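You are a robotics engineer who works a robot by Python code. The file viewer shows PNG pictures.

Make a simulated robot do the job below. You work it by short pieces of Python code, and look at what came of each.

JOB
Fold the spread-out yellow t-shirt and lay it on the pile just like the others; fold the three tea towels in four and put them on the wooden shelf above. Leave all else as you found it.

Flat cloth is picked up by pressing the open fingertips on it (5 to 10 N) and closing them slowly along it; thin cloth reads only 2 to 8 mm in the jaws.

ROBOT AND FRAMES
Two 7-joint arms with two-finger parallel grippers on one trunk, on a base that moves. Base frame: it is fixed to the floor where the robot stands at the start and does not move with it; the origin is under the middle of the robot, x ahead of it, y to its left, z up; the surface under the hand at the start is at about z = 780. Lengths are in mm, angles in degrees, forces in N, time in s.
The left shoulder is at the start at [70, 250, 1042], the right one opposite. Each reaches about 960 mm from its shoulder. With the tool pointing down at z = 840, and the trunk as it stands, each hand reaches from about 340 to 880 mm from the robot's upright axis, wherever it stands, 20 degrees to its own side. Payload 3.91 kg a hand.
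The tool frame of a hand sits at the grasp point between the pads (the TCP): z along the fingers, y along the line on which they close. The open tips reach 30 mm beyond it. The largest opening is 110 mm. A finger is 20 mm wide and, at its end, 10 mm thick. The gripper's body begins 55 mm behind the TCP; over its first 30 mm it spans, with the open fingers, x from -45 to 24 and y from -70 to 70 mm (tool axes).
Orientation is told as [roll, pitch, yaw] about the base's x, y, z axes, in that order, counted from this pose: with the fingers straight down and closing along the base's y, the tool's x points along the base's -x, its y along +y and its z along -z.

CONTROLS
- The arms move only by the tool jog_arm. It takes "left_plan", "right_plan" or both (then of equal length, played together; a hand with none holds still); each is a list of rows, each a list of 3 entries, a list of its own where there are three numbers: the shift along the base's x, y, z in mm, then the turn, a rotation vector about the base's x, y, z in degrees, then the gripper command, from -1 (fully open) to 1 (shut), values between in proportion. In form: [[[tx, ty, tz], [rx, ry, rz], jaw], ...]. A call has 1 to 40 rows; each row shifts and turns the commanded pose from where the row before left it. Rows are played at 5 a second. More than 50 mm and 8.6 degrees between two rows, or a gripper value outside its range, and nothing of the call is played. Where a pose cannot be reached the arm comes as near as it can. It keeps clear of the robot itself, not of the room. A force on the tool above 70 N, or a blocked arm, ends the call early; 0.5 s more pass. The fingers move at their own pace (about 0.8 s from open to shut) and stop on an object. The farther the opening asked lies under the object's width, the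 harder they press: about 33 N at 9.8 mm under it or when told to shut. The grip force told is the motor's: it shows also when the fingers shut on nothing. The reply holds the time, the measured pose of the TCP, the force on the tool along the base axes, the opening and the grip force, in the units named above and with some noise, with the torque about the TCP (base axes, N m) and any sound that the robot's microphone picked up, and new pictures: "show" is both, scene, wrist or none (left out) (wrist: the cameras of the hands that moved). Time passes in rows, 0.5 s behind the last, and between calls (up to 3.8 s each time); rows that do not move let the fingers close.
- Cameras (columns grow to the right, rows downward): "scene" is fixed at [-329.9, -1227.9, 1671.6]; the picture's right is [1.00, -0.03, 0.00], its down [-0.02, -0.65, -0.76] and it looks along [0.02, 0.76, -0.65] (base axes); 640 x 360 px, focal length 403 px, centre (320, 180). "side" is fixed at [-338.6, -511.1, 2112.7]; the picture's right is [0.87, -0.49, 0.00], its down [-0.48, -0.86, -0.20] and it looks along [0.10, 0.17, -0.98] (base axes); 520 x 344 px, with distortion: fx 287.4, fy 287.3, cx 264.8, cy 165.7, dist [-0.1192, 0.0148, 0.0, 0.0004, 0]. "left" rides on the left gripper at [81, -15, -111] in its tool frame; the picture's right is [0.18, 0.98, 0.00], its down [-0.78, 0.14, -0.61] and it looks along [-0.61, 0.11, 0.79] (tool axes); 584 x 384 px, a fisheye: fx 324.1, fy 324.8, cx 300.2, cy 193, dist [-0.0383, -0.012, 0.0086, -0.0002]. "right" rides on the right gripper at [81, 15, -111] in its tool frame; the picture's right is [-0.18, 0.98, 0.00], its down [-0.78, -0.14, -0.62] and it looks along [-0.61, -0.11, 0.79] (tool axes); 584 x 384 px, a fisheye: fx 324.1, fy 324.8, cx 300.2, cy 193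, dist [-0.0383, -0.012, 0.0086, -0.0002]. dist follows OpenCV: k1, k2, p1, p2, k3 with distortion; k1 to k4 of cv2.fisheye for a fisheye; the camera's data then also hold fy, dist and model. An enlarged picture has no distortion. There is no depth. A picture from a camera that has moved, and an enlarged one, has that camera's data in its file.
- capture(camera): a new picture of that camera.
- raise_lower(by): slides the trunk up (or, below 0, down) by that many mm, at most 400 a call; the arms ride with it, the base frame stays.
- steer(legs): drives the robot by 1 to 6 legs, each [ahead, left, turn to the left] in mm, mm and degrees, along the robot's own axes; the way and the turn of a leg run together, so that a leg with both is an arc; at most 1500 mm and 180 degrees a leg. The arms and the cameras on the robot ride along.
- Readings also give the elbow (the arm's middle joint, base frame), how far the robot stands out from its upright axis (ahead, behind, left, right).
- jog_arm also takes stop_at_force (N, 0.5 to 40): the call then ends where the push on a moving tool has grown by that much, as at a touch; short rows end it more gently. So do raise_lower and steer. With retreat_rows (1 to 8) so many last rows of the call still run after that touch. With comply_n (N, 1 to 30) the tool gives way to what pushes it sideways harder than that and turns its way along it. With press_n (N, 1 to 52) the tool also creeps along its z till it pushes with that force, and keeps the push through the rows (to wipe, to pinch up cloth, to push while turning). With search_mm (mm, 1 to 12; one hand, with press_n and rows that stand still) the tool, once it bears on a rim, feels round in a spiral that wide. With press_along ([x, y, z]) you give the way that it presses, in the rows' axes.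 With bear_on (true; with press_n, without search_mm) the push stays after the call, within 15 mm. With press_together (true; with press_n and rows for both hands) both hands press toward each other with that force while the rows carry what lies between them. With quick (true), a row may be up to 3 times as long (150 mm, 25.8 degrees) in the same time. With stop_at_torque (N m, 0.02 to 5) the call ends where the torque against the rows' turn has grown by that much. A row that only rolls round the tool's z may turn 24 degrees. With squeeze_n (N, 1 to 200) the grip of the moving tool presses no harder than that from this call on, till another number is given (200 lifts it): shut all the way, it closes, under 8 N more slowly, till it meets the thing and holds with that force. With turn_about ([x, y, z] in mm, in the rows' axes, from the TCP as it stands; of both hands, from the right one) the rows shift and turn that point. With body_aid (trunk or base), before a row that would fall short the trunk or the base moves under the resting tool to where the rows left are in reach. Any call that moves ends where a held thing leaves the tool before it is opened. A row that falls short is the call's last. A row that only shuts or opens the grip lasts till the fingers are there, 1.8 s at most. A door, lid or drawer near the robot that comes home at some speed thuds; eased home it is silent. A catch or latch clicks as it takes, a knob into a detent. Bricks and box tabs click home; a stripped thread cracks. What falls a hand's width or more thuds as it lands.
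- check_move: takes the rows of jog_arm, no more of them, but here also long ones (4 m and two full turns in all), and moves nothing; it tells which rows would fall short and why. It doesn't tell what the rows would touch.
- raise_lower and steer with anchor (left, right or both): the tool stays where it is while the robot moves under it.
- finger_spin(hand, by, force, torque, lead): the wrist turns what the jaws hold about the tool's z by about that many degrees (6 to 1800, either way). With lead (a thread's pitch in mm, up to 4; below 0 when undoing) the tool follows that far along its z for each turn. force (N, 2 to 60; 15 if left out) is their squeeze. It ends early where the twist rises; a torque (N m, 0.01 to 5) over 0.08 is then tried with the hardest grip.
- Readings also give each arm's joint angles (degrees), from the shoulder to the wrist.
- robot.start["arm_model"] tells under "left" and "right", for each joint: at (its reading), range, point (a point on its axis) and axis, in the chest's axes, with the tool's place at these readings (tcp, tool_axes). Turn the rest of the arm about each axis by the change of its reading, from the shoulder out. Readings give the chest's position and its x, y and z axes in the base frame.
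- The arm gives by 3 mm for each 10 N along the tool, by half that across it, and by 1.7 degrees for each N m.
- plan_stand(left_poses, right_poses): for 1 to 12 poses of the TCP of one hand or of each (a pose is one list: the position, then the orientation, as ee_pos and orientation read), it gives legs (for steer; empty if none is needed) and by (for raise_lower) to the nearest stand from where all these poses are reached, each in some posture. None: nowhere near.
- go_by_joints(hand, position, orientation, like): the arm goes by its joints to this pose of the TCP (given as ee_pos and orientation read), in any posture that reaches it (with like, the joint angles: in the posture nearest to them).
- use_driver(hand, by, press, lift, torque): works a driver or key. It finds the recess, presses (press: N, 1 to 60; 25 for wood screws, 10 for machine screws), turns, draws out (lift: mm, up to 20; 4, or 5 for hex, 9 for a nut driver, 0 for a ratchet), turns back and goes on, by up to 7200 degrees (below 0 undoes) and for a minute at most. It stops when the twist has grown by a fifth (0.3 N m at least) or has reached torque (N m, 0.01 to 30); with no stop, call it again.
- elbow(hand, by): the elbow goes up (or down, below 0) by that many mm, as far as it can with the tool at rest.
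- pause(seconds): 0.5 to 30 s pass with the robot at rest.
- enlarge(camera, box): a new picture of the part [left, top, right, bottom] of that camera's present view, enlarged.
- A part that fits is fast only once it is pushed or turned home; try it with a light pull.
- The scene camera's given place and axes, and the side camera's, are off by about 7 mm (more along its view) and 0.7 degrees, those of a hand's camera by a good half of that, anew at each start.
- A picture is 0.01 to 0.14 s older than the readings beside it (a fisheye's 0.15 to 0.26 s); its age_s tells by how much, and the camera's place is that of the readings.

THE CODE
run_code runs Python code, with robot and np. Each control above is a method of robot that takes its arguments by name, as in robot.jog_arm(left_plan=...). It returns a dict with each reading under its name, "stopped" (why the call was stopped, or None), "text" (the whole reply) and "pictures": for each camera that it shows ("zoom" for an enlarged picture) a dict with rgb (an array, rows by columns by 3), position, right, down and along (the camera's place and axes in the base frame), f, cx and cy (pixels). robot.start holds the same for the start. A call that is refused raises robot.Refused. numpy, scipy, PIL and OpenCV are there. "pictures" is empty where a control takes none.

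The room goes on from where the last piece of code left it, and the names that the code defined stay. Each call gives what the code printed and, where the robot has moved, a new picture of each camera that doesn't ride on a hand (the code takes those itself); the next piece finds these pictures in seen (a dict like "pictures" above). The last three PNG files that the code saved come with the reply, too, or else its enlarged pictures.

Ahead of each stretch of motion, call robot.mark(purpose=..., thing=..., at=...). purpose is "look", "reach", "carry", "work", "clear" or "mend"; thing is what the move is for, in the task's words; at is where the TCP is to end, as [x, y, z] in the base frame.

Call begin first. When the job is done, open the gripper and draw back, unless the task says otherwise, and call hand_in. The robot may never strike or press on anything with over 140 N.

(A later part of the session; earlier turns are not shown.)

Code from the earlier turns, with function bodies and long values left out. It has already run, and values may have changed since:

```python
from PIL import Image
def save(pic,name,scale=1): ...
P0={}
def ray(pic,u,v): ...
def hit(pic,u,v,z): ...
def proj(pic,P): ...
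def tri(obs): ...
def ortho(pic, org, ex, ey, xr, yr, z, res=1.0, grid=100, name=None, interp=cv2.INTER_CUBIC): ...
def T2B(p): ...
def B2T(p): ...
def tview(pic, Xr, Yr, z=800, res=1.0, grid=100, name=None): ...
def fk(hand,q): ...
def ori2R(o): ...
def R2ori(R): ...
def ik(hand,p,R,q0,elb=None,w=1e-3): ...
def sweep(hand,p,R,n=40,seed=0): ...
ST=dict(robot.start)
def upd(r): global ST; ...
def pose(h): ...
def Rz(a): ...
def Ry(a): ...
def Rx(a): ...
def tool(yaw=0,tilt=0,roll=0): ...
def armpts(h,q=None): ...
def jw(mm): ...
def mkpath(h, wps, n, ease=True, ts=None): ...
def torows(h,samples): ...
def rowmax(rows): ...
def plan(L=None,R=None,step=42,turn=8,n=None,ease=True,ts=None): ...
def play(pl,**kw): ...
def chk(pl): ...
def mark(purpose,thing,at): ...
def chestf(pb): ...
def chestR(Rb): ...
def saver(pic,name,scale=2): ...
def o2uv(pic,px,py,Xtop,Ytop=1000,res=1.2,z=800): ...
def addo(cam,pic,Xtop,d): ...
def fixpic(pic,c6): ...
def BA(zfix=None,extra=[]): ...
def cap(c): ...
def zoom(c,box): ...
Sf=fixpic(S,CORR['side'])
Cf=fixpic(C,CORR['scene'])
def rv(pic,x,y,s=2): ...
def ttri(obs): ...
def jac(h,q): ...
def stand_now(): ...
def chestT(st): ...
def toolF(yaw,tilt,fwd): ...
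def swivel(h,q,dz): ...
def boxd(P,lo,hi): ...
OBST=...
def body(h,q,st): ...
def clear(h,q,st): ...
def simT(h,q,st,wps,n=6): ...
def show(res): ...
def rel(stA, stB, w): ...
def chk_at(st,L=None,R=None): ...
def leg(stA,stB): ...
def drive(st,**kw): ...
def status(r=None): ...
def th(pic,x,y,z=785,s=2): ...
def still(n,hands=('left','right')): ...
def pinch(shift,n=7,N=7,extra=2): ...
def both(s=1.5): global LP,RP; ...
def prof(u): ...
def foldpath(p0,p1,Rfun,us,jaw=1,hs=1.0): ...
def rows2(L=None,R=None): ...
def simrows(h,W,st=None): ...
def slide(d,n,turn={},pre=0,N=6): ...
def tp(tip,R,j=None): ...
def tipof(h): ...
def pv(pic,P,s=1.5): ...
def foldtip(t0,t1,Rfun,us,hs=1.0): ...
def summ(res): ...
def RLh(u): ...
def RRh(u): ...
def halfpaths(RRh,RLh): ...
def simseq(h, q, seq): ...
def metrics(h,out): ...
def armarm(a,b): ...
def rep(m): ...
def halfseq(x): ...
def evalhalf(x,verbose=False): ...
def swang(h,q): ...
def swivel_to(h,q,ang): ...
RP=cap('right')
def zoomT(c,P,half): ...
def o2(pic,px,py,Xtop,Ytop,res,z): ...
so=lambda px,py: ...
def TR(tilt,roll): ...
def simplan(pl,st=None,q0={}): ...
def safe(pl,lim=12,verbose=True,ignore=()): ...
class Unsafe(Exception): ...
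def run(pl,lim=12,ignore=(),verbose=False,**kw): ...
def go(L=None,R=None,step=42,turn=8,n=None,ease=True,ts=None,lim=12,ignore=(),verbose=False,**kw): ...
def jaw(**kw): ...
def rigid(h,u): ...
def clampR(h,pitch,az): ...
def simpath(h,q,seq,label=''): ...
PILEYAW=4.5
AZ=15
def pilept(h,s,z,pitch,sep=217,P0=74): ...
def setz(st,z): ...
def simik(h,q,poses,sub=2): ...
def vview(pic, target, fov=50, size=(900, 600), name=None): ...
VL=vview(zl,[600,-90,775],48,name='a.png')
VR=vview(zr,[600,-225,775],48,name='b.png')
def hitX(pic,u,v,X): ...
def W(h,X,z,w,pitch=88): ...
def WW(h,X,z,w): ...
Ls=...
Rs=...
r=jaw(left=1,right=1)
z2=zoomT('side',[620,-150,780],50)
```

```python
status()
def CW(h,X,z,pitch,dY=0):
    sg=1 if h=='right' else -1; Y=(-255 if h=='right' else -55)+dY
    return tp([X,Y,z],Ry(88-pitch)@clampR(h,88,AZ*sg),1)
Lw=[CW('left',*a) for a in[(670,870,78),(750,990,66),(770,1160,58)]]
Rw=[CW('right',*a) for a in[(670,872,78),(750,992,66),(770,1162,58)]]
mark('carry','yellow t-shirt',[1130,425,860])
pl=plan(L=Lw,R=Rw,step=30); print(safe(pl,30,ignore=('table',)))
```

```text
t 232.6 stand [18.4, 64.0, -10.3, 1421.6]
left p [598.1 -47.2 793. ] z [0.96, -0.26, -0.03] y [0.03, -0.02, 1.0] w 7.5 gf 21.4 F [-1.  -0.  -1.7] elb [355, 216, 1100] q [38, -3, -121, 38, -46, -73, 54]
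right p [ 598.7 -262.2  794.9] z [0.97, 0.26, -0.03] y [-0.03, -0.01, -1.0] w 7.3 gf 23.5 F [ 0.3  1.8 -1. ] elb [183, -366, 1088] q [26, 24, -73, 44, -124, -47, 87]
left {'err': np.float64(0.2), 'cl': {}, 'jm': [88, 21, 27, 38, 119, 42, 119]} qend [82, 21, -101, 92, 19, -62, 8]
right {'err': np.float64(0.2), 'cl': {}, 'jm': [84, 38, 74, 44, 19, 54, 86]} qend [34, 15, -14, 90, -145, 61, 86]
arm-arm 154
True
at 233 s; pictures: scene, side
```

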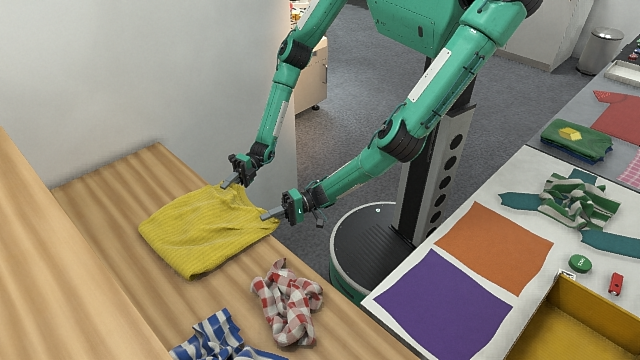

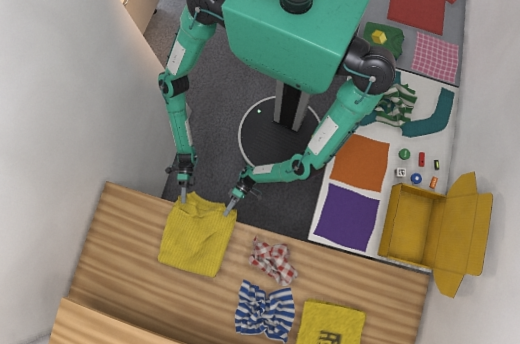

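```python
for name,path in dict(a=[(640,860,80),(680,980,70),(700,1160,58)],b=[(640,850,60),(700,980,50),(720,1160,50)],c=[(630,900,88),(660,1050,88),(700,1160,60)],d=[(630,830,55),(680,950,45),(700,1160,50)]).items():
    for dY in(0,60):
        pl=plan(L=[CW('left',*a,dY*i/2) for i,a in enumerate(path)],R=[CW('right',*a,dY*i/2) for i,a in enumerate(path)],step=30); M=simplan(pl)
        print(name,dY,[(np.round(M[h]['q']).astype(int).tolist(),int(swang(h,M[h]['q'])),int(M[h]['jm'].min())) for h in M])
```

```text
a 0 [([78, 23, -98, 104, 15, -73, 9], 89, 20), ([25, 13, -7, 103, -147, 68, 85], 15, 17)]
a 60 [([80, 31, -101, 110, 15, -70, 11], 92, 20), ([81, 46, -101, 105, 23, -35, -11], 96, 38)]
b 0 [([82, 23, -98, 99, 28, -67, 7], 92, 20), ([32, 17, -14, 97, -144, 73, 92], 22, 19)]
b 60 [([83, 31, -100, 105, 28, -65, 7], 94, 20), ([31, 11, -15, 99, -152, 75, 94], 17, 12)]
c 0 [([76, 23, -96, 104, 12, -74, 9], 87, 20), ([79, 52, -99, 104, 23, -27, -16], 96, 39)]
c 60 [([78, 31, -100, 110, 11, -71, 11], 91, 20), ([71, 47, -89, 106, 22, -37, -19], 88, 37)]
d 0 [([82, 23, -99, 102, 27, -70, 9], 92, 20), ([30, 20, -14, 101, -143, 73, 94], 24, 19)]
d 60 [([83, 31, -101, 109, 27, -67, 9], 94, 20), ([30, 13, -17, 103, -151, 75, 97], 20, 12)]
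at 233 s; pictures: none, as the robot has not moved
```

```python
path=[(635,900,88),(670,1050,86),(705,1165,60)]
r=go(L=[CW('left',*a,55*i/2) for i,a in enumerate(path)],R=[CW('right',*a,55*i/2) for i,a in enumerate(path)],step=30,verbose=True,ignore=('table',)); status(r); print(swang('left',ST['left_joint angles']),swang('right',ST['right_joint angles']))
z1=zoomT('scene',[705,-100,1020],130); save(z1,'a.png',1.6); both()
```

```text
left {'err': np.float64(0.3), 'cl': {}, 'jm': [91, 21, 27, 35, 118, 33, 119]} qend [79, 31, -100, 109, 12, -71, 10]
right {'err': np.float64(0.2), 'cl': {}, 'jm': [82, 48, 56, 39, 41, 69, 86]} qend [74, 47, -91, 105, 23, -35, -18]
arm-arm 154
stopped: None
t 237.1 stand [18.4, 64.0, -10.3, 1421.8]
left p [ 679.8    8.9 1180.1] z [0.84, -0.26, -0.48] y [0.5, -0.01, 0.87] w 7.5 gf 21.7 F [-0.6 -0.9 -2.1] elb [505, 423, 1350] q [79, 31, -100, 110, 12, -71, 11]
right p [ 680.4 -208.1 1180.2] z [0.84, 0.26, -0.48] y [-0.5, -0.01, -0.87] w 7.3 gf 22.8 F [ 0.3  1.3 -1.7] elb [264, -519, 1340] q [73, 47, -91, 105, 23, -36, -18]
91.94054441962943 89.80013349136422
at 237 s; pictures: scene, side, a.png, l.png, r.png
```

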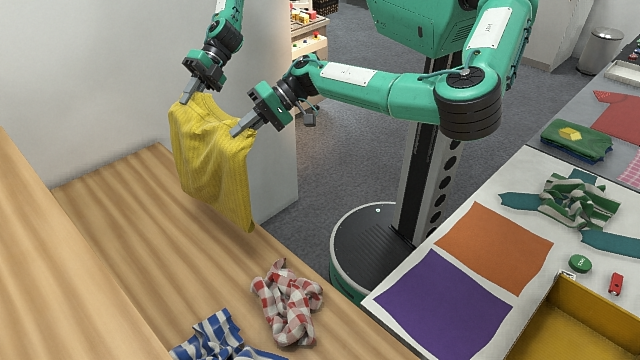

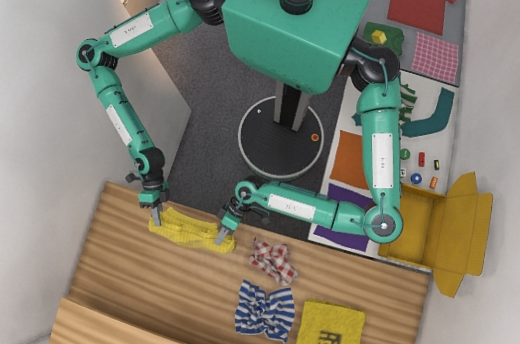

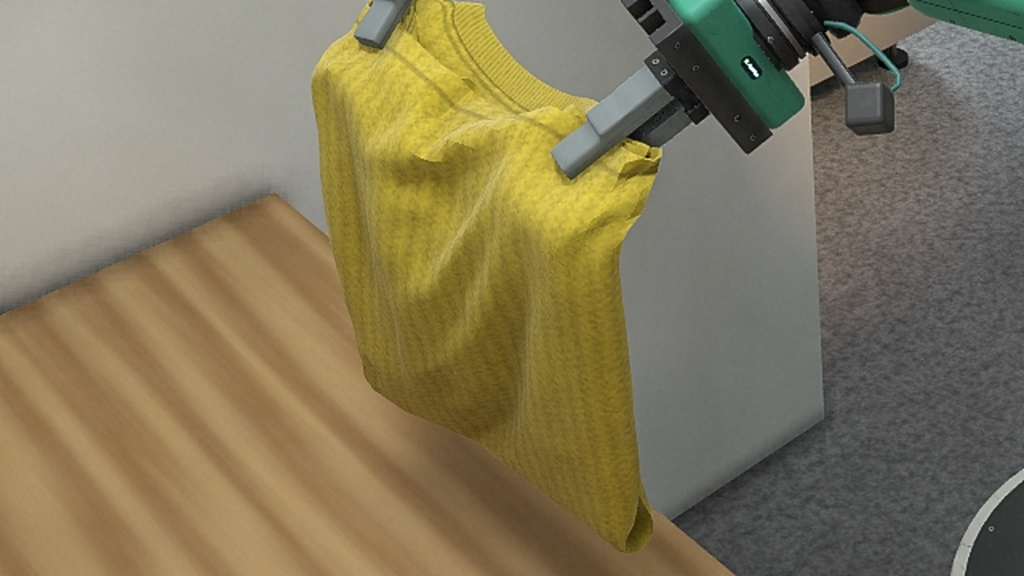

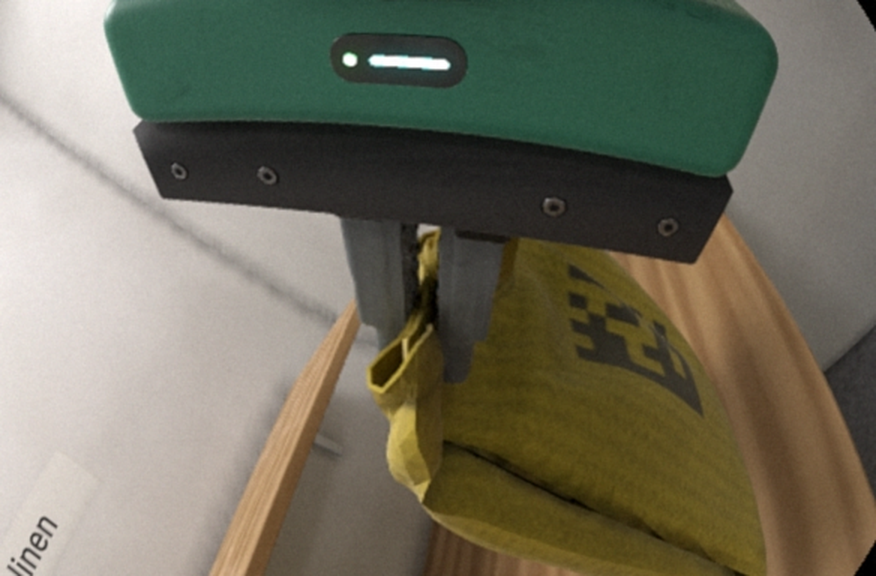

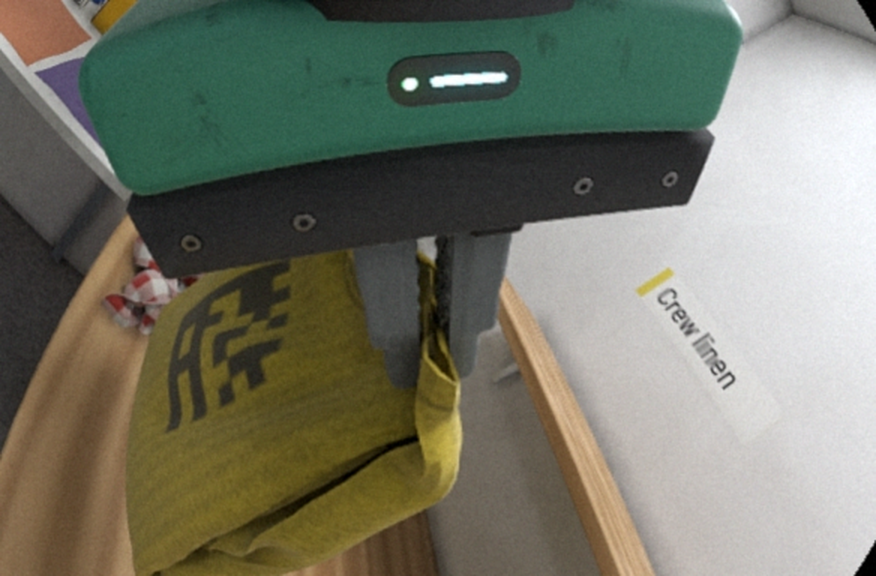

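```python
for n,(x,y) in dict(bl=(630,550),br=(372,388)).items(): print(n,[hitX(z1,x/1.6,y/1.6,X) for X in(700,715,730)])
z2=zoomT('side',[715,-100,1000],60); tview(z2,(620,820),(-300,100),z=900,res=0.45,grid=50,name='c.png')
SEP=200
def pilept(h,s,z,pitch,dY=-4):
    sg=1 if h=='right' else -1; Q=Rz(PILEYAW); p=np.array([875,516,0])+Q@[s,dY-sg*SEP/2,0]; p[2]=z
    return tp(p,Q@Ry(88-pitch)@clampR(h,88,AZ*sg),1)
now=stand_now()
for S5 in[(440,270,14,1422),(470,270,12,1422),(470,260,18,1422)]:
  for sw in(28,):
    print(S5,sw)
    for h in('left','right'):
        q=swivel_to(h,ST[h+'_joint angles'],sw+(0 if h=='right' else -5))
        st=rel(now,S5,pose(h)); print('  after drive',st[0])
        top=pilept(h,-10,1165,58); tr=rel(S5,now,top)
        m=simpath(h,q,[(now,)+pose(h),(now,)+tr[:2]],'  pre'); print('   pre tcp',tr[0])
        seq=[(S5,)+top[:2]]+[(S5,)+pilept(h,*a)[:2] for a in[(-5,1095,52),(100,985,42),(200,885,32),(270,835,24),(315,845,24)]]
        simpath(h,m['q'],seq,'  lay')
```

```text
bl [array([700. , -19.6, 824.9]), array([715. ,   6.1, 857.1]), array([730. ,  31.7, 889.3])]
br [array([ 700. , -405. ,  733.3]), array([ 715. , -364.6,  769. ]), array([ 730. , -324.3,  804.7])]
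(440, 270, 14, 1422) 28
  after drive [1065.4  492.  1180.3]
  pre left {'err': np.float64(18.5), 'cl': {}, 'jm': [61, 38, 114, 6, 132, 42, 112]} [-5, 51, -12, 138, 32, -51, -60] sw 58
   pre tcp [ 518.7  218.5 1180.2]
  lay left {'err': np.float64(0.2), 'cl': {'lwall': 18}, 'jm': [59, 30, 108, 6, 108, 62, 65]} [51, 7, -37, 23, 56, -48, -107] sw 37
  after drive [1155.3  294.5 1180.4]
  pre right {'err': np.float64(0.0), 'cl': {'chest': -3}, 'jm': [68, 19, 95, 12, 127, 28, 98]} [2, -4, -52, 132, -37, -87, -53] sw 0
   pre tcp [ 445.7   15.7 1180.2]
  lay right {'err': np.float64(0.3), 'cl': {'shelf': 2, 'brL': 7, 'chest': 2}, 'jm': [65, 16, 96, 15, 129, 31, 109]} [41, -7, -27, 37, 14, -50, -63] sw 14
(470, 270, 12, 1422) 28
  after drive [1102.8  470.  1180.3]
  pre left {'err': np.float64(38.5), 'cl': {}, 'jm': [49, 38, 113, 4, 134, 41, 115]} [-17, 56, -5, 140, 30, -44, -57] sw 66
   pre tcp [ 485.3  247.2 1180.2]
  lay left {'err': np.float64(17.9), 'cl': {'lwall': 5}, 'jm': [48, 39, 108, 4, 111, 62, 76]} [42, 16, -39, 44, 53, -52, -96] sw 42
  after drive [1185.7  269.5 1180.4]
  pre right {'err': np.float64(0.3), 'cl': {'chest': -24}, 'jm': [66, 18, 90, 11, 123, 28, 98]} [0, -5, -57, 132, -41, -87, -52] sw -2
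   pre tcp [ 419.4   42.  1180.2]
  lay right {'err': np.float64(0.3), 'cl': {'shelf': 6, 'brL': 8, 'chest': -13}, 'jm': [63, 15, 91, 14, 126, 31, 112]} [37, -8, -29, 44, 12, -53, -60] sw 13
(470, 260, 18, 1422) 28
  after drive [1078.4  525.  1180.3]
  pre left {'err': np.float64(19.1), 'cl': {}, 'jm': [62, 38, 113, 5, 130, 42, 110]} [-4, 53, -14, 139, 34, -50, -62] sw 60
   pre tcp [ 506.6  206.2 1180.2]
  lay left {'err': np.float64(0.3), 'cl': {'lwall': 29}, 'jm': [60, 29, 106, 5, 110, 61, 68]} [49, 6, -40, 30, 54, -50, -104] sw 38
  after drive [1181.9  334.3 1180.4]
  pre right {'err': np.float64(0.0), 'cl': {'chest': -24}, 'jm': [65, 19, 92, 10, 120, 27, 98]} [-1, -4, -55, 134, -44, -88, -51] sw -3
   pre tcp [ 419.6    9.1 1180.2]
  lay right {'err': np.float64(0.3), 'cl': {'shelf': 10, 'brL': 10, 'chest': -14}, 'jm': [62, 21, 94, 13, 123, 29, 114]} [34, -2, -26, 52, 11, -56, -58] sw 14
at 237 s; pictures: c.png
```

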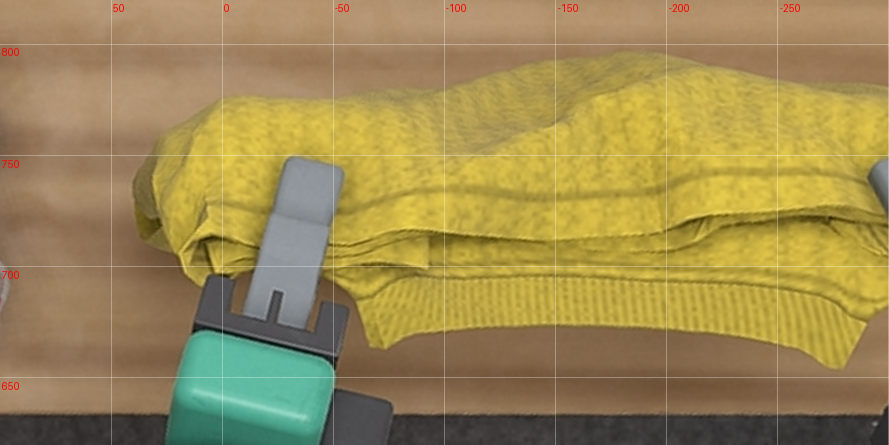

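```python
OBST['box']=([290,645,780],[615,930,960])
LAY=[(-30,1095,50),(80,985,42),(190,885,32),(270,835,24),(315,845,24)]
for S5 in[(470,200,15,1350),(470,230,12,1350),(460,230,15,1320)]:
    nowz=setz(now,S5[3]); print(S5)
    for h in('left','right'):
        top=pilept(h,-35,1165,56); tr=rel(S5,nowz,top)
        m=simpath(h,ST[h+'_joint angles'],[(now,)+pose(h),(now,)+rel(nowz,now,tr)[:2]],'  pre'); print('   pre tcp',tr[0])
        seq=[(S5,)+top[:2]]+[(S5,)+pilept(h,*a)[:2] for a in LAY]
        for sw in([None,50] if h=='left' else [45,35]):
            q=m['q'] if sw is None else swivel_to(h,m['q'],sw)
            simpath(h,q,seq,'  lay %s'%sw)
```

```text
(470, 200, 15, 1350)
  pre left {'err': np.float64(40.4), 'cl': {}, 'jm': [84, 51, 42, 5, 116, 46, 128]} [81, 96, -98, 139, 48, -26, -44] sw 97
   pre tcp [ 501.3  294.5 1181.2]
  lay None left {'err': np.float64(27.0), 'cl': {'lwall': -16}, 'jm': [92, 49, 31, 3, 54, 79, 77]} [70, 26, -104, 46, 110, -36, -95] sw 104
  lay 50 left {'err': np.float64(419.7), 'cl': {'lwall': 28, 'box': 38}, 'jm': [1, 15, -14, 5, 94, 32, 76]} [169, 132, -161, 114, 70, -83, -96] sw 52
  pre right {'err': np.float64(0.0), 'cl': {'chest': 37}, 'jm': [76, 18, 43, 14, 126, 5, 129]} [94, -5, -104, 128, 38, -110, 43] sw 101
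   pre tcp [ 424.8   93.1 1181.2]
  lay 45 right {'err': np.float64(0.0), 'cl': {'shelf': 3, 'brL': 4, 'chest': 46}, 'jm': [104, 21, 68, 17, 131, -4, 135]} [51, 0, -62, 49, 33, -56, -37] sw 49
  lay 35 right {'err': np.float64(0.2), 'cl': {'shelf': 11, 'brL': 7, 'chest': 46}, 'jm': [97, 19, 72, 17, 138, -2, 130]} [47, -2, -53, 49, 26, -58, -42] sw 39
(470, 230, 12, 1350)
  pre left {'err': np.float64(83.4), 'cl': {}, 'jm': [87, 52, 44, 8, 123, 45, 136]} [63, 95, -82, 136, 41, -24, -36] sw 100
   pre tcp [ 477.2  291.7 1181.2]
  lay None left {'err': np.float64(69.0), 'cl': {'lwall': -44}, 'jm': [109, 54, 62, 6, 78, 73, 88]} [61, 31, -83, 54, 86, -42, -84] sw 86
  lay 50 left {'err': np.float64(386.9), 'cl': {'lwall': 47, 'box': -9}, 'jm': [2, 4, -14, 5, 104, 35, 73]} [163, 143, -161, 116, 60, -80, -98] sw 48
  pre right {'err': np.float64(0.0), 'cl': {'chest': 26}, 'jm': [78, 19, 44, 11, 129, 4, 132]} [92, -4, -103, 131, 35, -111, 40] sw 98
   pre tcp [ 411.3   86.5 1181.2]
  lay 45 right {'err': np.float64(0.1), 'cl': {'shelf': 5, 'brL': 5, 'chest': 35}, 'jm': [104, 23, 67, 14, 130, -4, 133]} [51, 0, -63, 51, 34, -56, -39] sw 50
  lay 35 right {'err': np.float64(0.3), 'cl': {'shelf': 11, 'brL': 7, 'chest': 35}, 'jm': [96, 21, 72, 14, 136, -1, 129]} [47, -2, -54, 51, 28, -58, -43] sw 40
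(460, 230, 15, 1320)
  pre left {'err': np.float64(54.2), 'cl': {}, 'jm': [83, 57, 44, 4, 114, 46, 131]} [84, 90, -93, 140, 50, -33, -41] sw 93
   pre tcp [ 497.5  263.1 1181.2]
  lay None left {'err': np.float64(42.4), 'cl': {'lwall': -46}, 'jm': [94, 50, 46, 4, 68, 74, 87]} [69, 27, -95, 51, 96, -41, -85] sw 95
  lay 50 left {'err': np.float64(356.2), 'cl': {'lwall': 42, 'box': -50}, 'jm': [-8, 3, -23, 4, 107, 31, 74]} [176, 144, -170, 110, 57, -83, -98] sw 41
  pre right {'err': np.float64(0.0), 'cl': {'chest': 39}, 'jm': [73, 23, 46, 10, 123, 4, 131]} [97, 0, -101, 133, 41, -111, 41] sw 101
   pre tcp [ 421.    61.7 1181.2]
  lay 45 right {'err': np.float64(0.3), 'cl': {'shelf': 15, 'brL': 8, 'chest': 48}, 'jm': [104, 23, 71, 12, 131, -8, 133]} [50, 5, -58, 57, 33, -61, -39] sw 48
  lay 35 right {'err': np.float64(0.3), 'cl': {'shelf': 17, 'brL': 10, 'chest': 48}, 'jm': [95, 20, 77, 12, 139, -6, 128]} [46, 1, -48, 57, 25, -64, -44] sw 36
at 237 s; pictures: none, as the robot has not moved
```

```python
for S5a,S5b in[((330,230,12,1422),(500,260,14,1422)),((320,250,10,1422),(510,270,14,1422))]:
    print(S5a,S5b)
    for h in('left','right'):
        top=pilept(h,-30,1165,56); tr=rel(S5a,now,top)
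        m=simpath(h,ST[h+'_joint angles'],[(now,)+pose(h),(now,)+tr[:2]],'  pre'); print('   pre tcp',tr[0])
        mid=pilept(h,130,945,38)
        seq=[(S5a,)+top[:2],(S5a,)+pilept(h,-20,1095,50)[:2],(S5a,)+mid[:2],(S5b,)+mid[:2]]+[(S5b,)+pilept(h,*a)[:2] for a in LAY[2:]]
        for sw in([45,30] if h=='left' else [45,35]):
            q=m['q'] if sw is None else swivel_to(h,m['q'],sw)
            print('    elbow dz',int(fk(h,q)[2][3][2]-fk(h,m['q'])[2][3][2])); simpath(h,q,seq,'  lay %s'%sw)
```

```text
(330, 230, 12, 1422) (500, 260, 14, 1422)
  pre left {'err': np.float64(0.0), 'cl': {}, 'jm': [85, 62, 37, 16, 147, 50, 162]} [85, 74, -110, 128, 17, -32, -10] sw 101
   pre tcp [ 611.5  237.1 1181. ]
    elbow dz -282
  lay 45 left {'err': np.float64(0.3), 'cl': {'box': 31}, 'jm': [70, 37, 117, 20, 118, 55, 75]} [37, 14, -30, 50, 46, -56, -97] sw 34
    elbow dz -330
  lay 30 left {'err': np.float64(0.3), 'cl': {'box': 4}, 'jm': [67, 33, 128, 20, 124, 46, 71]} [35, 10, -19, 50, 38, -60, -101] sw 22
  pre right {'err': np.float64(0.0), 'cl': {}, 'jm': [99, 37, 58, 25, 146, 20, 159]} [64, 14, -89, 118, 7, -95, 5] sw 71
   pre tcp [ 545.6   31.9 1181. ]
    elbow dz -118
  lay 45 right {'err': np.float64(0.3), 'cl': {'shelf': -8, 'brL': 0}, 'jm': [95, 29, 78, 29, 133, 24, 136]} [44, 6, -64, 54, 31, -51, -36] sw 50
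    elbow dz -151
  lay 35 right {'err': np.float64(0.3), 'cl': {'shelf': 0, 'brL': 3}, 'jm': [88, 26, 85, 29, 139, 25, 131]} [40, 3, -55, 54, 25, -53, -41] sw 40
(320, 250, 10, 1422) (510, 270, 14, 1422)
  pre left {'err': np.float64(0.0), 'cl': {}, 'jm': [86, 62, 38, 15, 149, 49, 163]} [84, 73, -109, 129, 15, -35, -7] sw 101
   pre tcp [ 607.5  235.4 1181. ]
    elbow dz -278
  lay 45 left {'err': np.float64(0.3), 'cl': {'box': 31}, 'jm': [69, 39, 115, 18, 119, 54, 78]} [35, 16, -32, 54, 45, -57, -94] sw 35
    elbow dz -329
  lay 30 left {'err': np.float64(0.3), 'cl': {'box': 3}, 'jm': [65, 34, 127, 18, 127, 46, 73]} [33, 11, -20, 54, 37, -61, -99] sw 23
  pre right {'err': np.float64(0.0), 'cl': {}, 'jm': [99, 39, 58, 25, 146, 23, 159]} [64, 16, -89, 118, 8, -92, 4] sw 72
   pre tcp [ 548.8   28.1 1181. ]
    elbow dz -122
  lay 45 right {'err': np.float64(0.3), 'cl': {'shelf': -6, 'brL': 1}, 'jm': [93, 31, 78, 29, 135, 26, 137]} [42, 8, -63, 58, 29, -52, -35] sw 50
    elbow dz -155
  lay 35 right {'err': np.float64(0.3), 'cl': {'shelf': 2, 'brL': 4}, 'jm': [86, 28, 86, 29, 140, 27, 131]} [38, 5, -54, 58, 24, -54, -41] sw 40
at 237 s; pictures: none, as the robot has not moved
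```

```python
S5a=(320,245,11,1422); S5b=(500,265,14,1352)
LAY=[(190,885,34),(270,835,28),(315,845,28)]
for h,sw in(('left',52),('right',35)):
    top=pilept(h,-30,1165,56); tr=rel(S5a,now,top)
    m=simpath(h,ST[h+'_joint angles'],[(now,)+pose(h),(now,)+tr[:2]],'pre'); q=swivel_to(h,m['q'],sw); print('dz',int(fk(h,q)[2][3][2]-fk(h,m['q'])[2][3][2]))
    A=setz(S5a,1352); t2=rel(S5a,A,top); mid=pilept(h,130,945,38)
    simpath(h,q,[(now,)+tr[:2],(S5a,)+top[:2]],'drive')
    simpath(h,q,[(A,)+t2[:2],(A,)+mid[:2],(S5b,)+mid[:2]]+[(S5b,)+pilept(h,*a)[:2] for a in LAY],'lay')
r=go(L=[rel(S5a,now,pilept('left',-30,1165,56))],R=[rel(S5a,now,pilept('right',-30,1165,56))],step=28,verbose=True); status(r)
```

```text
pre left {'err': np.float64(0.0), 'cl': {}, 'jm': [85, 62, 38, 16, 148, 49, 163]} [85, 72, -109, 128, 16, -34, -8] sw 101
dz -250
drive left {'err': np.float64(0.0), 'cl': {'lwall': 42}, 'jm': [73, 70, 134, 14, 125, 57, 107]} [8, 47, -13, 128, 39, -57, -65] sw 52
lay left {'err': np.float64(0.3), 'cl': {'lwall': 46, 'box': -8}, 'jm': [77, 44, 111, 23, 116, 54, 85]} [37, 21, -36, 65, 48, -59, -87] sw 41
pre right {'err': np.float64(0.0), 'cl': {}, 'jm': [99, 39, 58, 25, 146, 22, 159]} [64, 16, -89, 118, 8, -93, 4] sw 72
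dz -155
drive right {'err': np.float64(0.0), 'cl': {}, 'jm': [100, 31, 85, 24, 152, 22, 143]} [34, 8, -61, 118, -11, -92, -29] sw 35
lay right {'err': np.float64(0.3), 'cl': {'shelf': 24, 'brL': 16}, 'jm': [90, 29, 88, 32, 144, 28, 133]} [38, 7, -51, 68, 20, -61, -39] sw 38
left {'err': np.float64(0.1), 'cl': {}, 'jm': [85, 55, 38, 15, 148, 45, 162]} qend [85, 73, -109, 129, 16, -34, -8]
right {'err': np.float64(0.1), 'cl': {}, 'jm': [97, 39, 57, 25, 142, 21, 154]} qend [65, 16, -89, 119, 8, -94, 4]
arm-arm 155
stopped: None
t 240.9 stand [18.4, 64.0, -10.3, 1421.3]
left p [ 612.2  230.4 1180.8] z [0.69, -0.47, -0.54] y [0.54, -0.17, 0.83] w 7.5 gf 21.4 F [ 0.1 -0.5 -1.8] elb [335, 641, 1403] q [85, 72, -109, 129, 16, -35, -8]
right p [ 549.4   24.1 1180.9] z [0.84, 0.01, -0.55] y [-0.54, 0.15, -0.83] w 7.3 gf 23.4 F [ 0.5  0.9 -1.3] elb [374, -348, 1255] q [65, 16, -89, 119, 8, -93, 4]
at 241 s; pictures: scene, side
```

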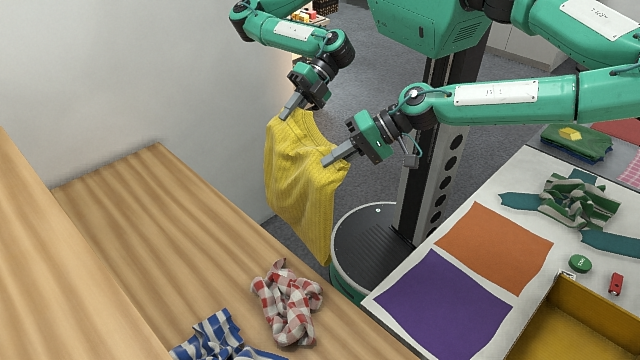

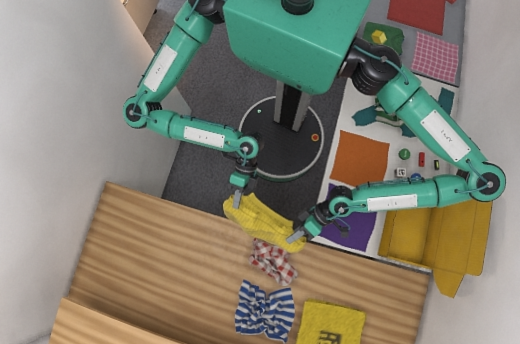

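```python
b=hit(Cf,1089/2,604/2,785); print('box bottom corner',B2T(b))
o,d=ray(Cf,1121/2,545/2); o=B2T(o); d=B2T(d); bt=B2T(b); t=((bt[:2]-o[:2])@d[:2])/(d[:2]@d[:2]); print('top corner',o+d*t)
for n,(x,y) in dict(nearTopFront=(1160,765),nearBotFront=(1137,765),hingeFront=(1298,805),hingeBack=(1340,587),lidFront=(1440,826),lidBack=(1478,582),flapFront=(1360,892),flapBack=(1422,515),fold1=(1402,824),fold2=(1432,582)).items():
    print(n,[np.round(B2T(hit(Sf,x/3,y/3,z))).astype(int).tolist() for z in(785,900,1000,1100,1200)])
Image.fromarray(P0['right']['rgb']).resize((1168,768)).save('a.png')
```

```text
box bottom corner [306.5 656.6 785. ]
top corner [306.6 651.5 901.3]
nearTopFront [[597, 701, 785], [597, 651, 900], [598, 608, 1000], [598, 565, 1100], [598, 522, 1200]]
nearBotFront [[606, 665, 785], [606, 619, 900], [605, 578, 1000], [605, 538, 1100], [604, 498, 1200]]
hingeFront [[602, 932, 785], [602, 862, 900], [602, 802, 1000], [602, 741, 1100], [601, 681, 1200]]
hingeBack [[251, 935, 785], [281, 866, 900], [307, 805, 1000], [333, 744, 1100], [360, 683, 1200]]
lidFront [[579, 1181, 785], [581, 1090, 900], [582, 1010, 1000], [584, 931, 1100], [586, 852, 1200]]
lidBack [[176, 1182, 785], [213, 1090, 900], [244, 1011, 1000], [276, 932, 1100], [308, 852, 1200]]
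flapFront [[708, 1065, 785], [699, 984, 900], [691, 913, 1000], [682, 842, 1100], [674, 772, 1200]]
flapBack [[92, 1062, 785], [136, 981, 900], [174, 911, 1000], [213, 840, 1100], [251, 770, 1200]]
fold1 [[591, 1113, 785], [592, 1028, 900], [592, 954, 1000], [593, 879, 1100], [593, 805, 1200]]
fold2 [[199, 1097, 785], [233, 1013, 900], [264, 940, 1000], [294, 867, 1100], [324, 794, 1200]]
at 241 s; pictures: a.png
```

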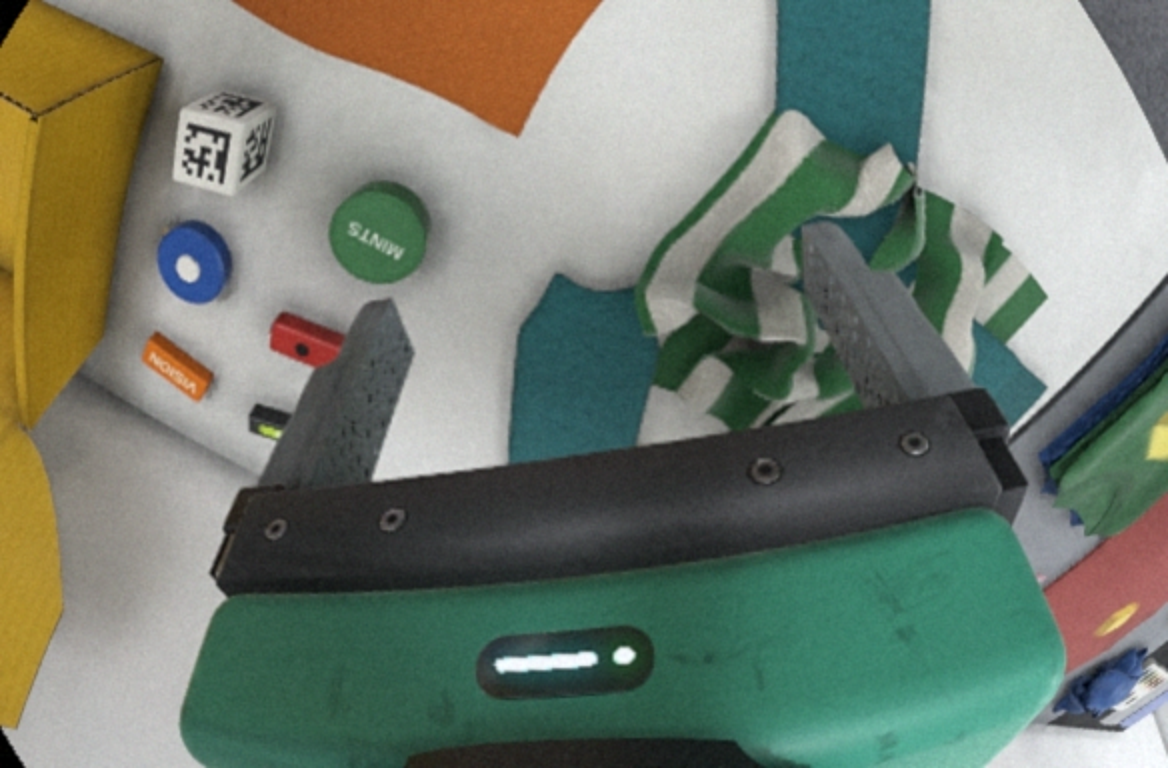

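```python
OBST['box']=([303,648,780],[603,870,903]); OBST['lid']=([200,825,900],[700,930,1190])
now=stand_now()
for S5a,S5b in[((330,150,14,1422),(520,170,18,1352)),((330,120,14,1422),(530,150,18,1352))]:
  print(S5a,S5b)
  for h,sws in(('left',(45,32)),('right',(38,))):
    top=pilept(h,-30,1165,56); cur=rel(now,S5a,pose(h))
    for sw in sws:
        q=swivel_to(h,ST[h+'_joint angles'],sw); print('dz',int(fk(h,q)[2][3][2]-fk(h,ST[h+'_joint angles'])[2][3][2]))
        A=setz(S5a,1352); t2=rel(S5a,A,top); mid=pilept(h,130,945,38)
        m=simpath(h,q,[(now,)+pose(h),(S5a,)+cur[:2],(S5a,)+top[:2]],'drive')
        simpath(h,m['q'],[(A,)+t2[:2],(A,)+mid[:2],(S5b,)+mid[:2]]+[(S5b,)+pilept(h,*a)[:2] for a in LAY],'lay')
```

```text
(330, 150, 14, 1422) (520, 170, 18, 1352)
dz -280
drive left {'err': np.float64(0.0), 'cl': {'lid': 24}, 'jm': [71, 64, 138, 14, 109, 53, 90]} [6, 49, -5, 120, 55, -54, -82] sw 52
lay left {'err': np.float64(0.3), 'cl': {'lid': 25}, 'jm': [77, 44, 115, 31, 110, 54, 71]} [40, 21, -32, 56, 53, -60, -101] sw 40
dz -323
drive left {'err': np.float64(0.3), 'cl': {}, 'jm': [70, 53, 143, 14, 111, 46, 82]} [6, 37, 4, 120, 53, -64, -90] sw 38
lay left {'err': np.float64(0.3), 'cl': {'box': 26}, 'jm': [73, 40, 125, 31, 113, 47, 67]} [38, 17, -22, 56, 46, -64, -105] sw 30
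dz -148
drive right {'err': np.float64(0.0), 'cl': {}, 'jm': [102, 22, 82, 24, 150, 21, 145]} [39, -1, -65, 107, -14, -93, -24] sw 36
lay right {'err': np.float64(0.2), 'cl': {'shelf': 23, 'brL': 16}, 'jm': [94, 21, 84, 42, 148, 27, 140]} [41, 0, -53, 61, 16, -61, -32] sw 36
(330, 120, 14, 1422) (530, 150, 18, 1352)
dz -280
drive left {'err': np.float64(0.0), 'cl': {'lid': 44}, 'jm': [71, 64, 138, 14, 104, 53, 86]} [5, 51, -3, 116, 60, -52, -86] sw 55
lay left {'err': np.float64(0.2), 'cl': {'lid': 35}, 'jm': [75, 46, 115, 35, 105, 55, 69]} [40, 23, -32, 56, 55, -60, -103] sw 41
dz -323
drive left {'err': np.float64(0.0), 'cl': {}, 'jm': [70, 53, 141, 14, 107, 46, 78]} [6, 39, 6, 116, 57, -63, -94] sw 40
lay left {'err': np.float64(0.3), 'cl': {'box': 32}, 'jm': [72, 42, 125, 34, 109, 48, 66]} [37, 19, -22, 56, 48, -64, -106] sw 31
dz -148
drive right {'err': np.float64(0.0), 'cl': {}, 'jm': [102, 18, 81, 24, 150, 21, 145]} [40, -5, -66, 102, -14, -92, -23] sw 35
lay right {'err': np.float64(0.2), 'cl': {'shelf': 23, 'brL': 16}, 'jm': [94, 17, 84, 44, 150, 28, 141]} [41, -2, -53, 59, 14, -61, -31] sw 35
at 241 s; pictures: none, as the robot has not moved
```

```python
r=upd(robot.elbow(hand='left',by=-312)); r=upd(robot.elbow(hand='right',by=-148)); print(swang('left',ST['left_joint angles']),swang('right',ST['right_joint angles']))
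S5a=(330,140,14,stand_now()[3]); now=stand_now()
def drivecheck(st,lim=20):
    now=np.array(stand_now()); worst={}
    for s in np.linspace(0,1,9):
        for h in('left','right'):
            for k,v in clear(h,ST[h+'_joint angles'],now+(np.array(st)-now)*s).items(): worst[h[0]+k]=min(worst.get(h[0]+k,1e9),v)
    print('drive clearance',{k:int(v) for k,v in worst.items() if v<60}); return min(worst.values())>=lim
if drivecheck(S5a):
    r=drive(S5a); status(r)
    r=go(L=[pilept('left',-28,1165,56)],R=[pilept('right',-28,1165,56)],step=20,verbose=True); status(r); both()
    z2=zoomT('side',[900,510,900],75); tview(z2,(760,1100),(300,750),z=885,res=0.5,grid=50,name='c.png')
```

```text
36.05439963598712 39.51362374195614
drive clearance {}
stopped: None
t 250.0 stand [330.2, 140.7, 14.2, 1422.2]
left p [ 803.9  535.6 1181.2] z [0.83, -0.15, -0.54] y [0.55, 0.07, 0.83] w 7.5 gf 21.0 F [ 0.4 -0.6 -1.3] elb [334, 623, 1090] q [5, 33, -4, 128, 38, -67, -78]
right p [ 831.5  322.1 1181. ] z [0.76, 0.35, -0.54] y [-0.55, -0.08, -0.83] w 7.3 gf 22.9 F [ 0.   1.2 -1. ] elb [711, -72, 1111] q [37, 10, -64, 119, -10, -93, -25]
left {'err': np.float64(0.1), 'cl': {}, 'jm': [71, 57, 144, 16, 109, 49, 83]} qend [6, 40, 2, 119, 55, -61, -89]
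right {'err': np.float64(0.1), 'cl': {}, 'jm': [103, 21, 81, 26, 151, 21, 147]} qend [40, -2, -66, 106, -13, -94, -23]
arm-arm 155
stopped: None
t 252.3 stand [330.1, 140.7, 14.2, 1421.8]
left p [ 815.5  615.  1180.6] z [0.82, -0.19, -0.54] y [0.56, 0.04, 0.83] w 7.5 gf 21.3 F [ 0.2 -0.6 -1.5] elb [324, 664, 1122] q [6, 40, 2, 119, 54, -61, -88]
right p [ 832.3  399.9 1181.4] z [0.78, 0.32, -0.54] y [-0.55, -0.05, -0.83] w 7.3 gf 22.6 F [ 0.1  1.  -1.1] elb [707, 5, 1121] q [40, -1, -66, 106, -13, -93, -23]
at 253 s; pictures: scene, side, l.png, r.png, c.png
```

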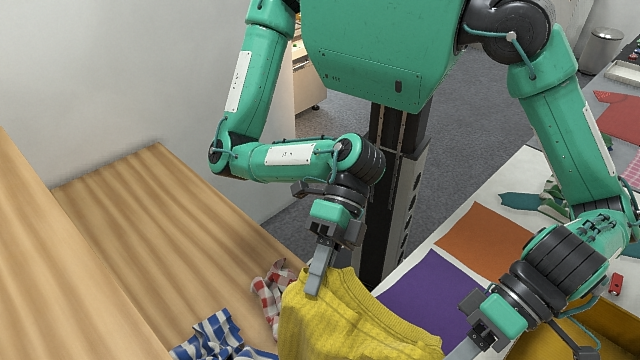

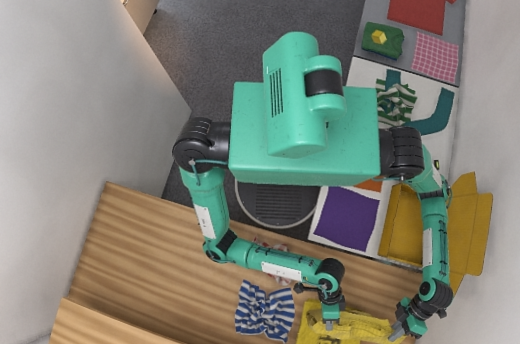

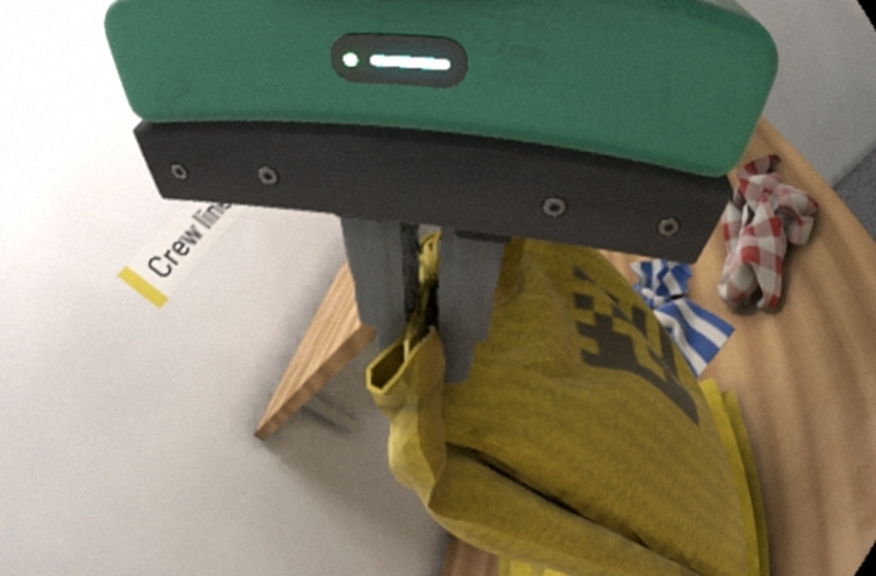

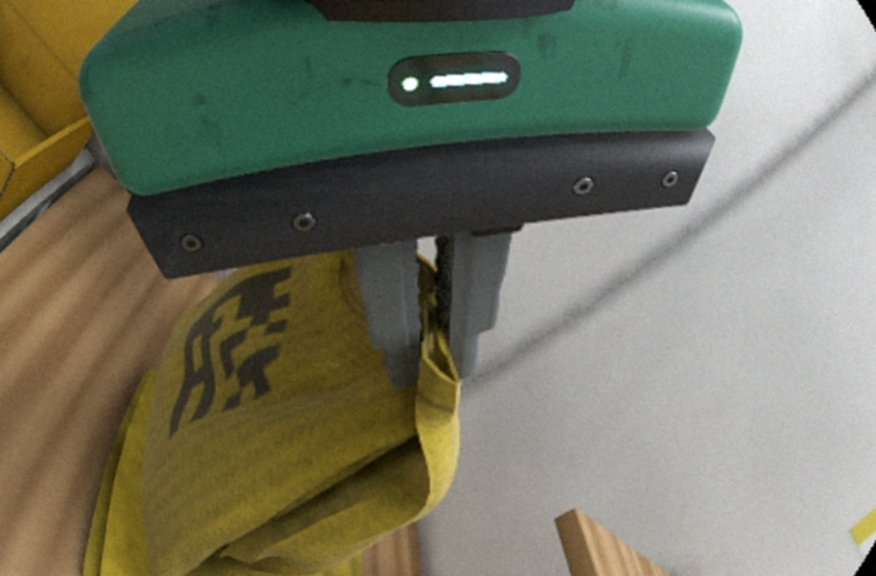

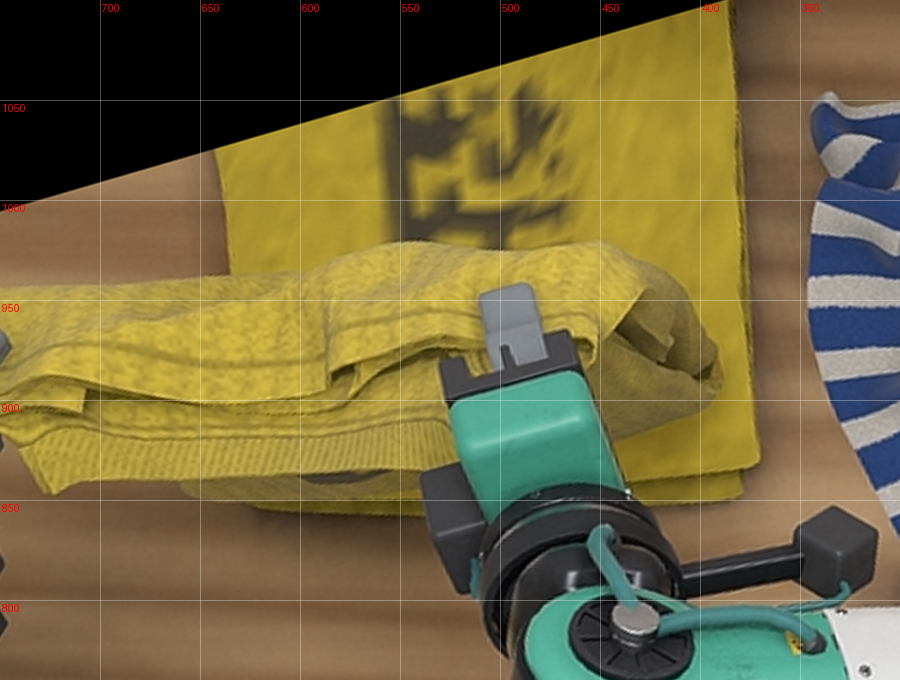

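```python
DY=-10
r=go(L=[pilept('left',-55,1165,54,DY)],R=[pilept('right',-55,1165,54,DY)],n=3)
r=upd(robot.raise_lower(by=-70))
path=[(0,1058,50),(60,1014,45),(130,953,40)]
r=go(L=[pilept('left',*a,DY) for a in path],R=[pilept('right',*a,DY) for a in path],step=20,verbose=True); status(r); both()
z2=zoomT('side',[900,510,900],75); tview(z2,(760,1100),(300,750),z=820,res=0.5,grid=50,name='c.png')
```

```text
left {'err': np.float64(0.3), 'cl': {}, 'jm': [69, 51, 129, 22, 109, 50, 74]} qend [31, 28, -18, 78, 50, -63, -98]
right {'err': np.float64(0.2), 'cl': {}, 'jm': [104, 21, 81, 35, 151, 18, 143]} qend [44, -2, -56, 72, 6, -68, -29]
arm-arm 155
stopped: None
t 259.9 stand [330.1, 140.7, 14.2, 1352.5]
left p [978.2 622.3 974.6] z [0.64, -0.22, -0.74] y [0.76, 0.05, 0.64] w 7.5 gf 21.0 F [ 0.4 -0.2 -0.7] elb [490, 624, 1057] q [31, 28, -18, 78, 50, -63, -98]
right p [995.9 407.3 974.2] z [0.6, 0.3, -0.74] y [-0.76, -0.07, -0.65] w 7.3 gf 22.7 F [ 0.3  0.8 -0.9] elb [727, 11, 1071] q [43, -2, -55, 72, 6, -68, -30]
at 260 s; pictures: scene, side, l.png, r.png, c.png
```

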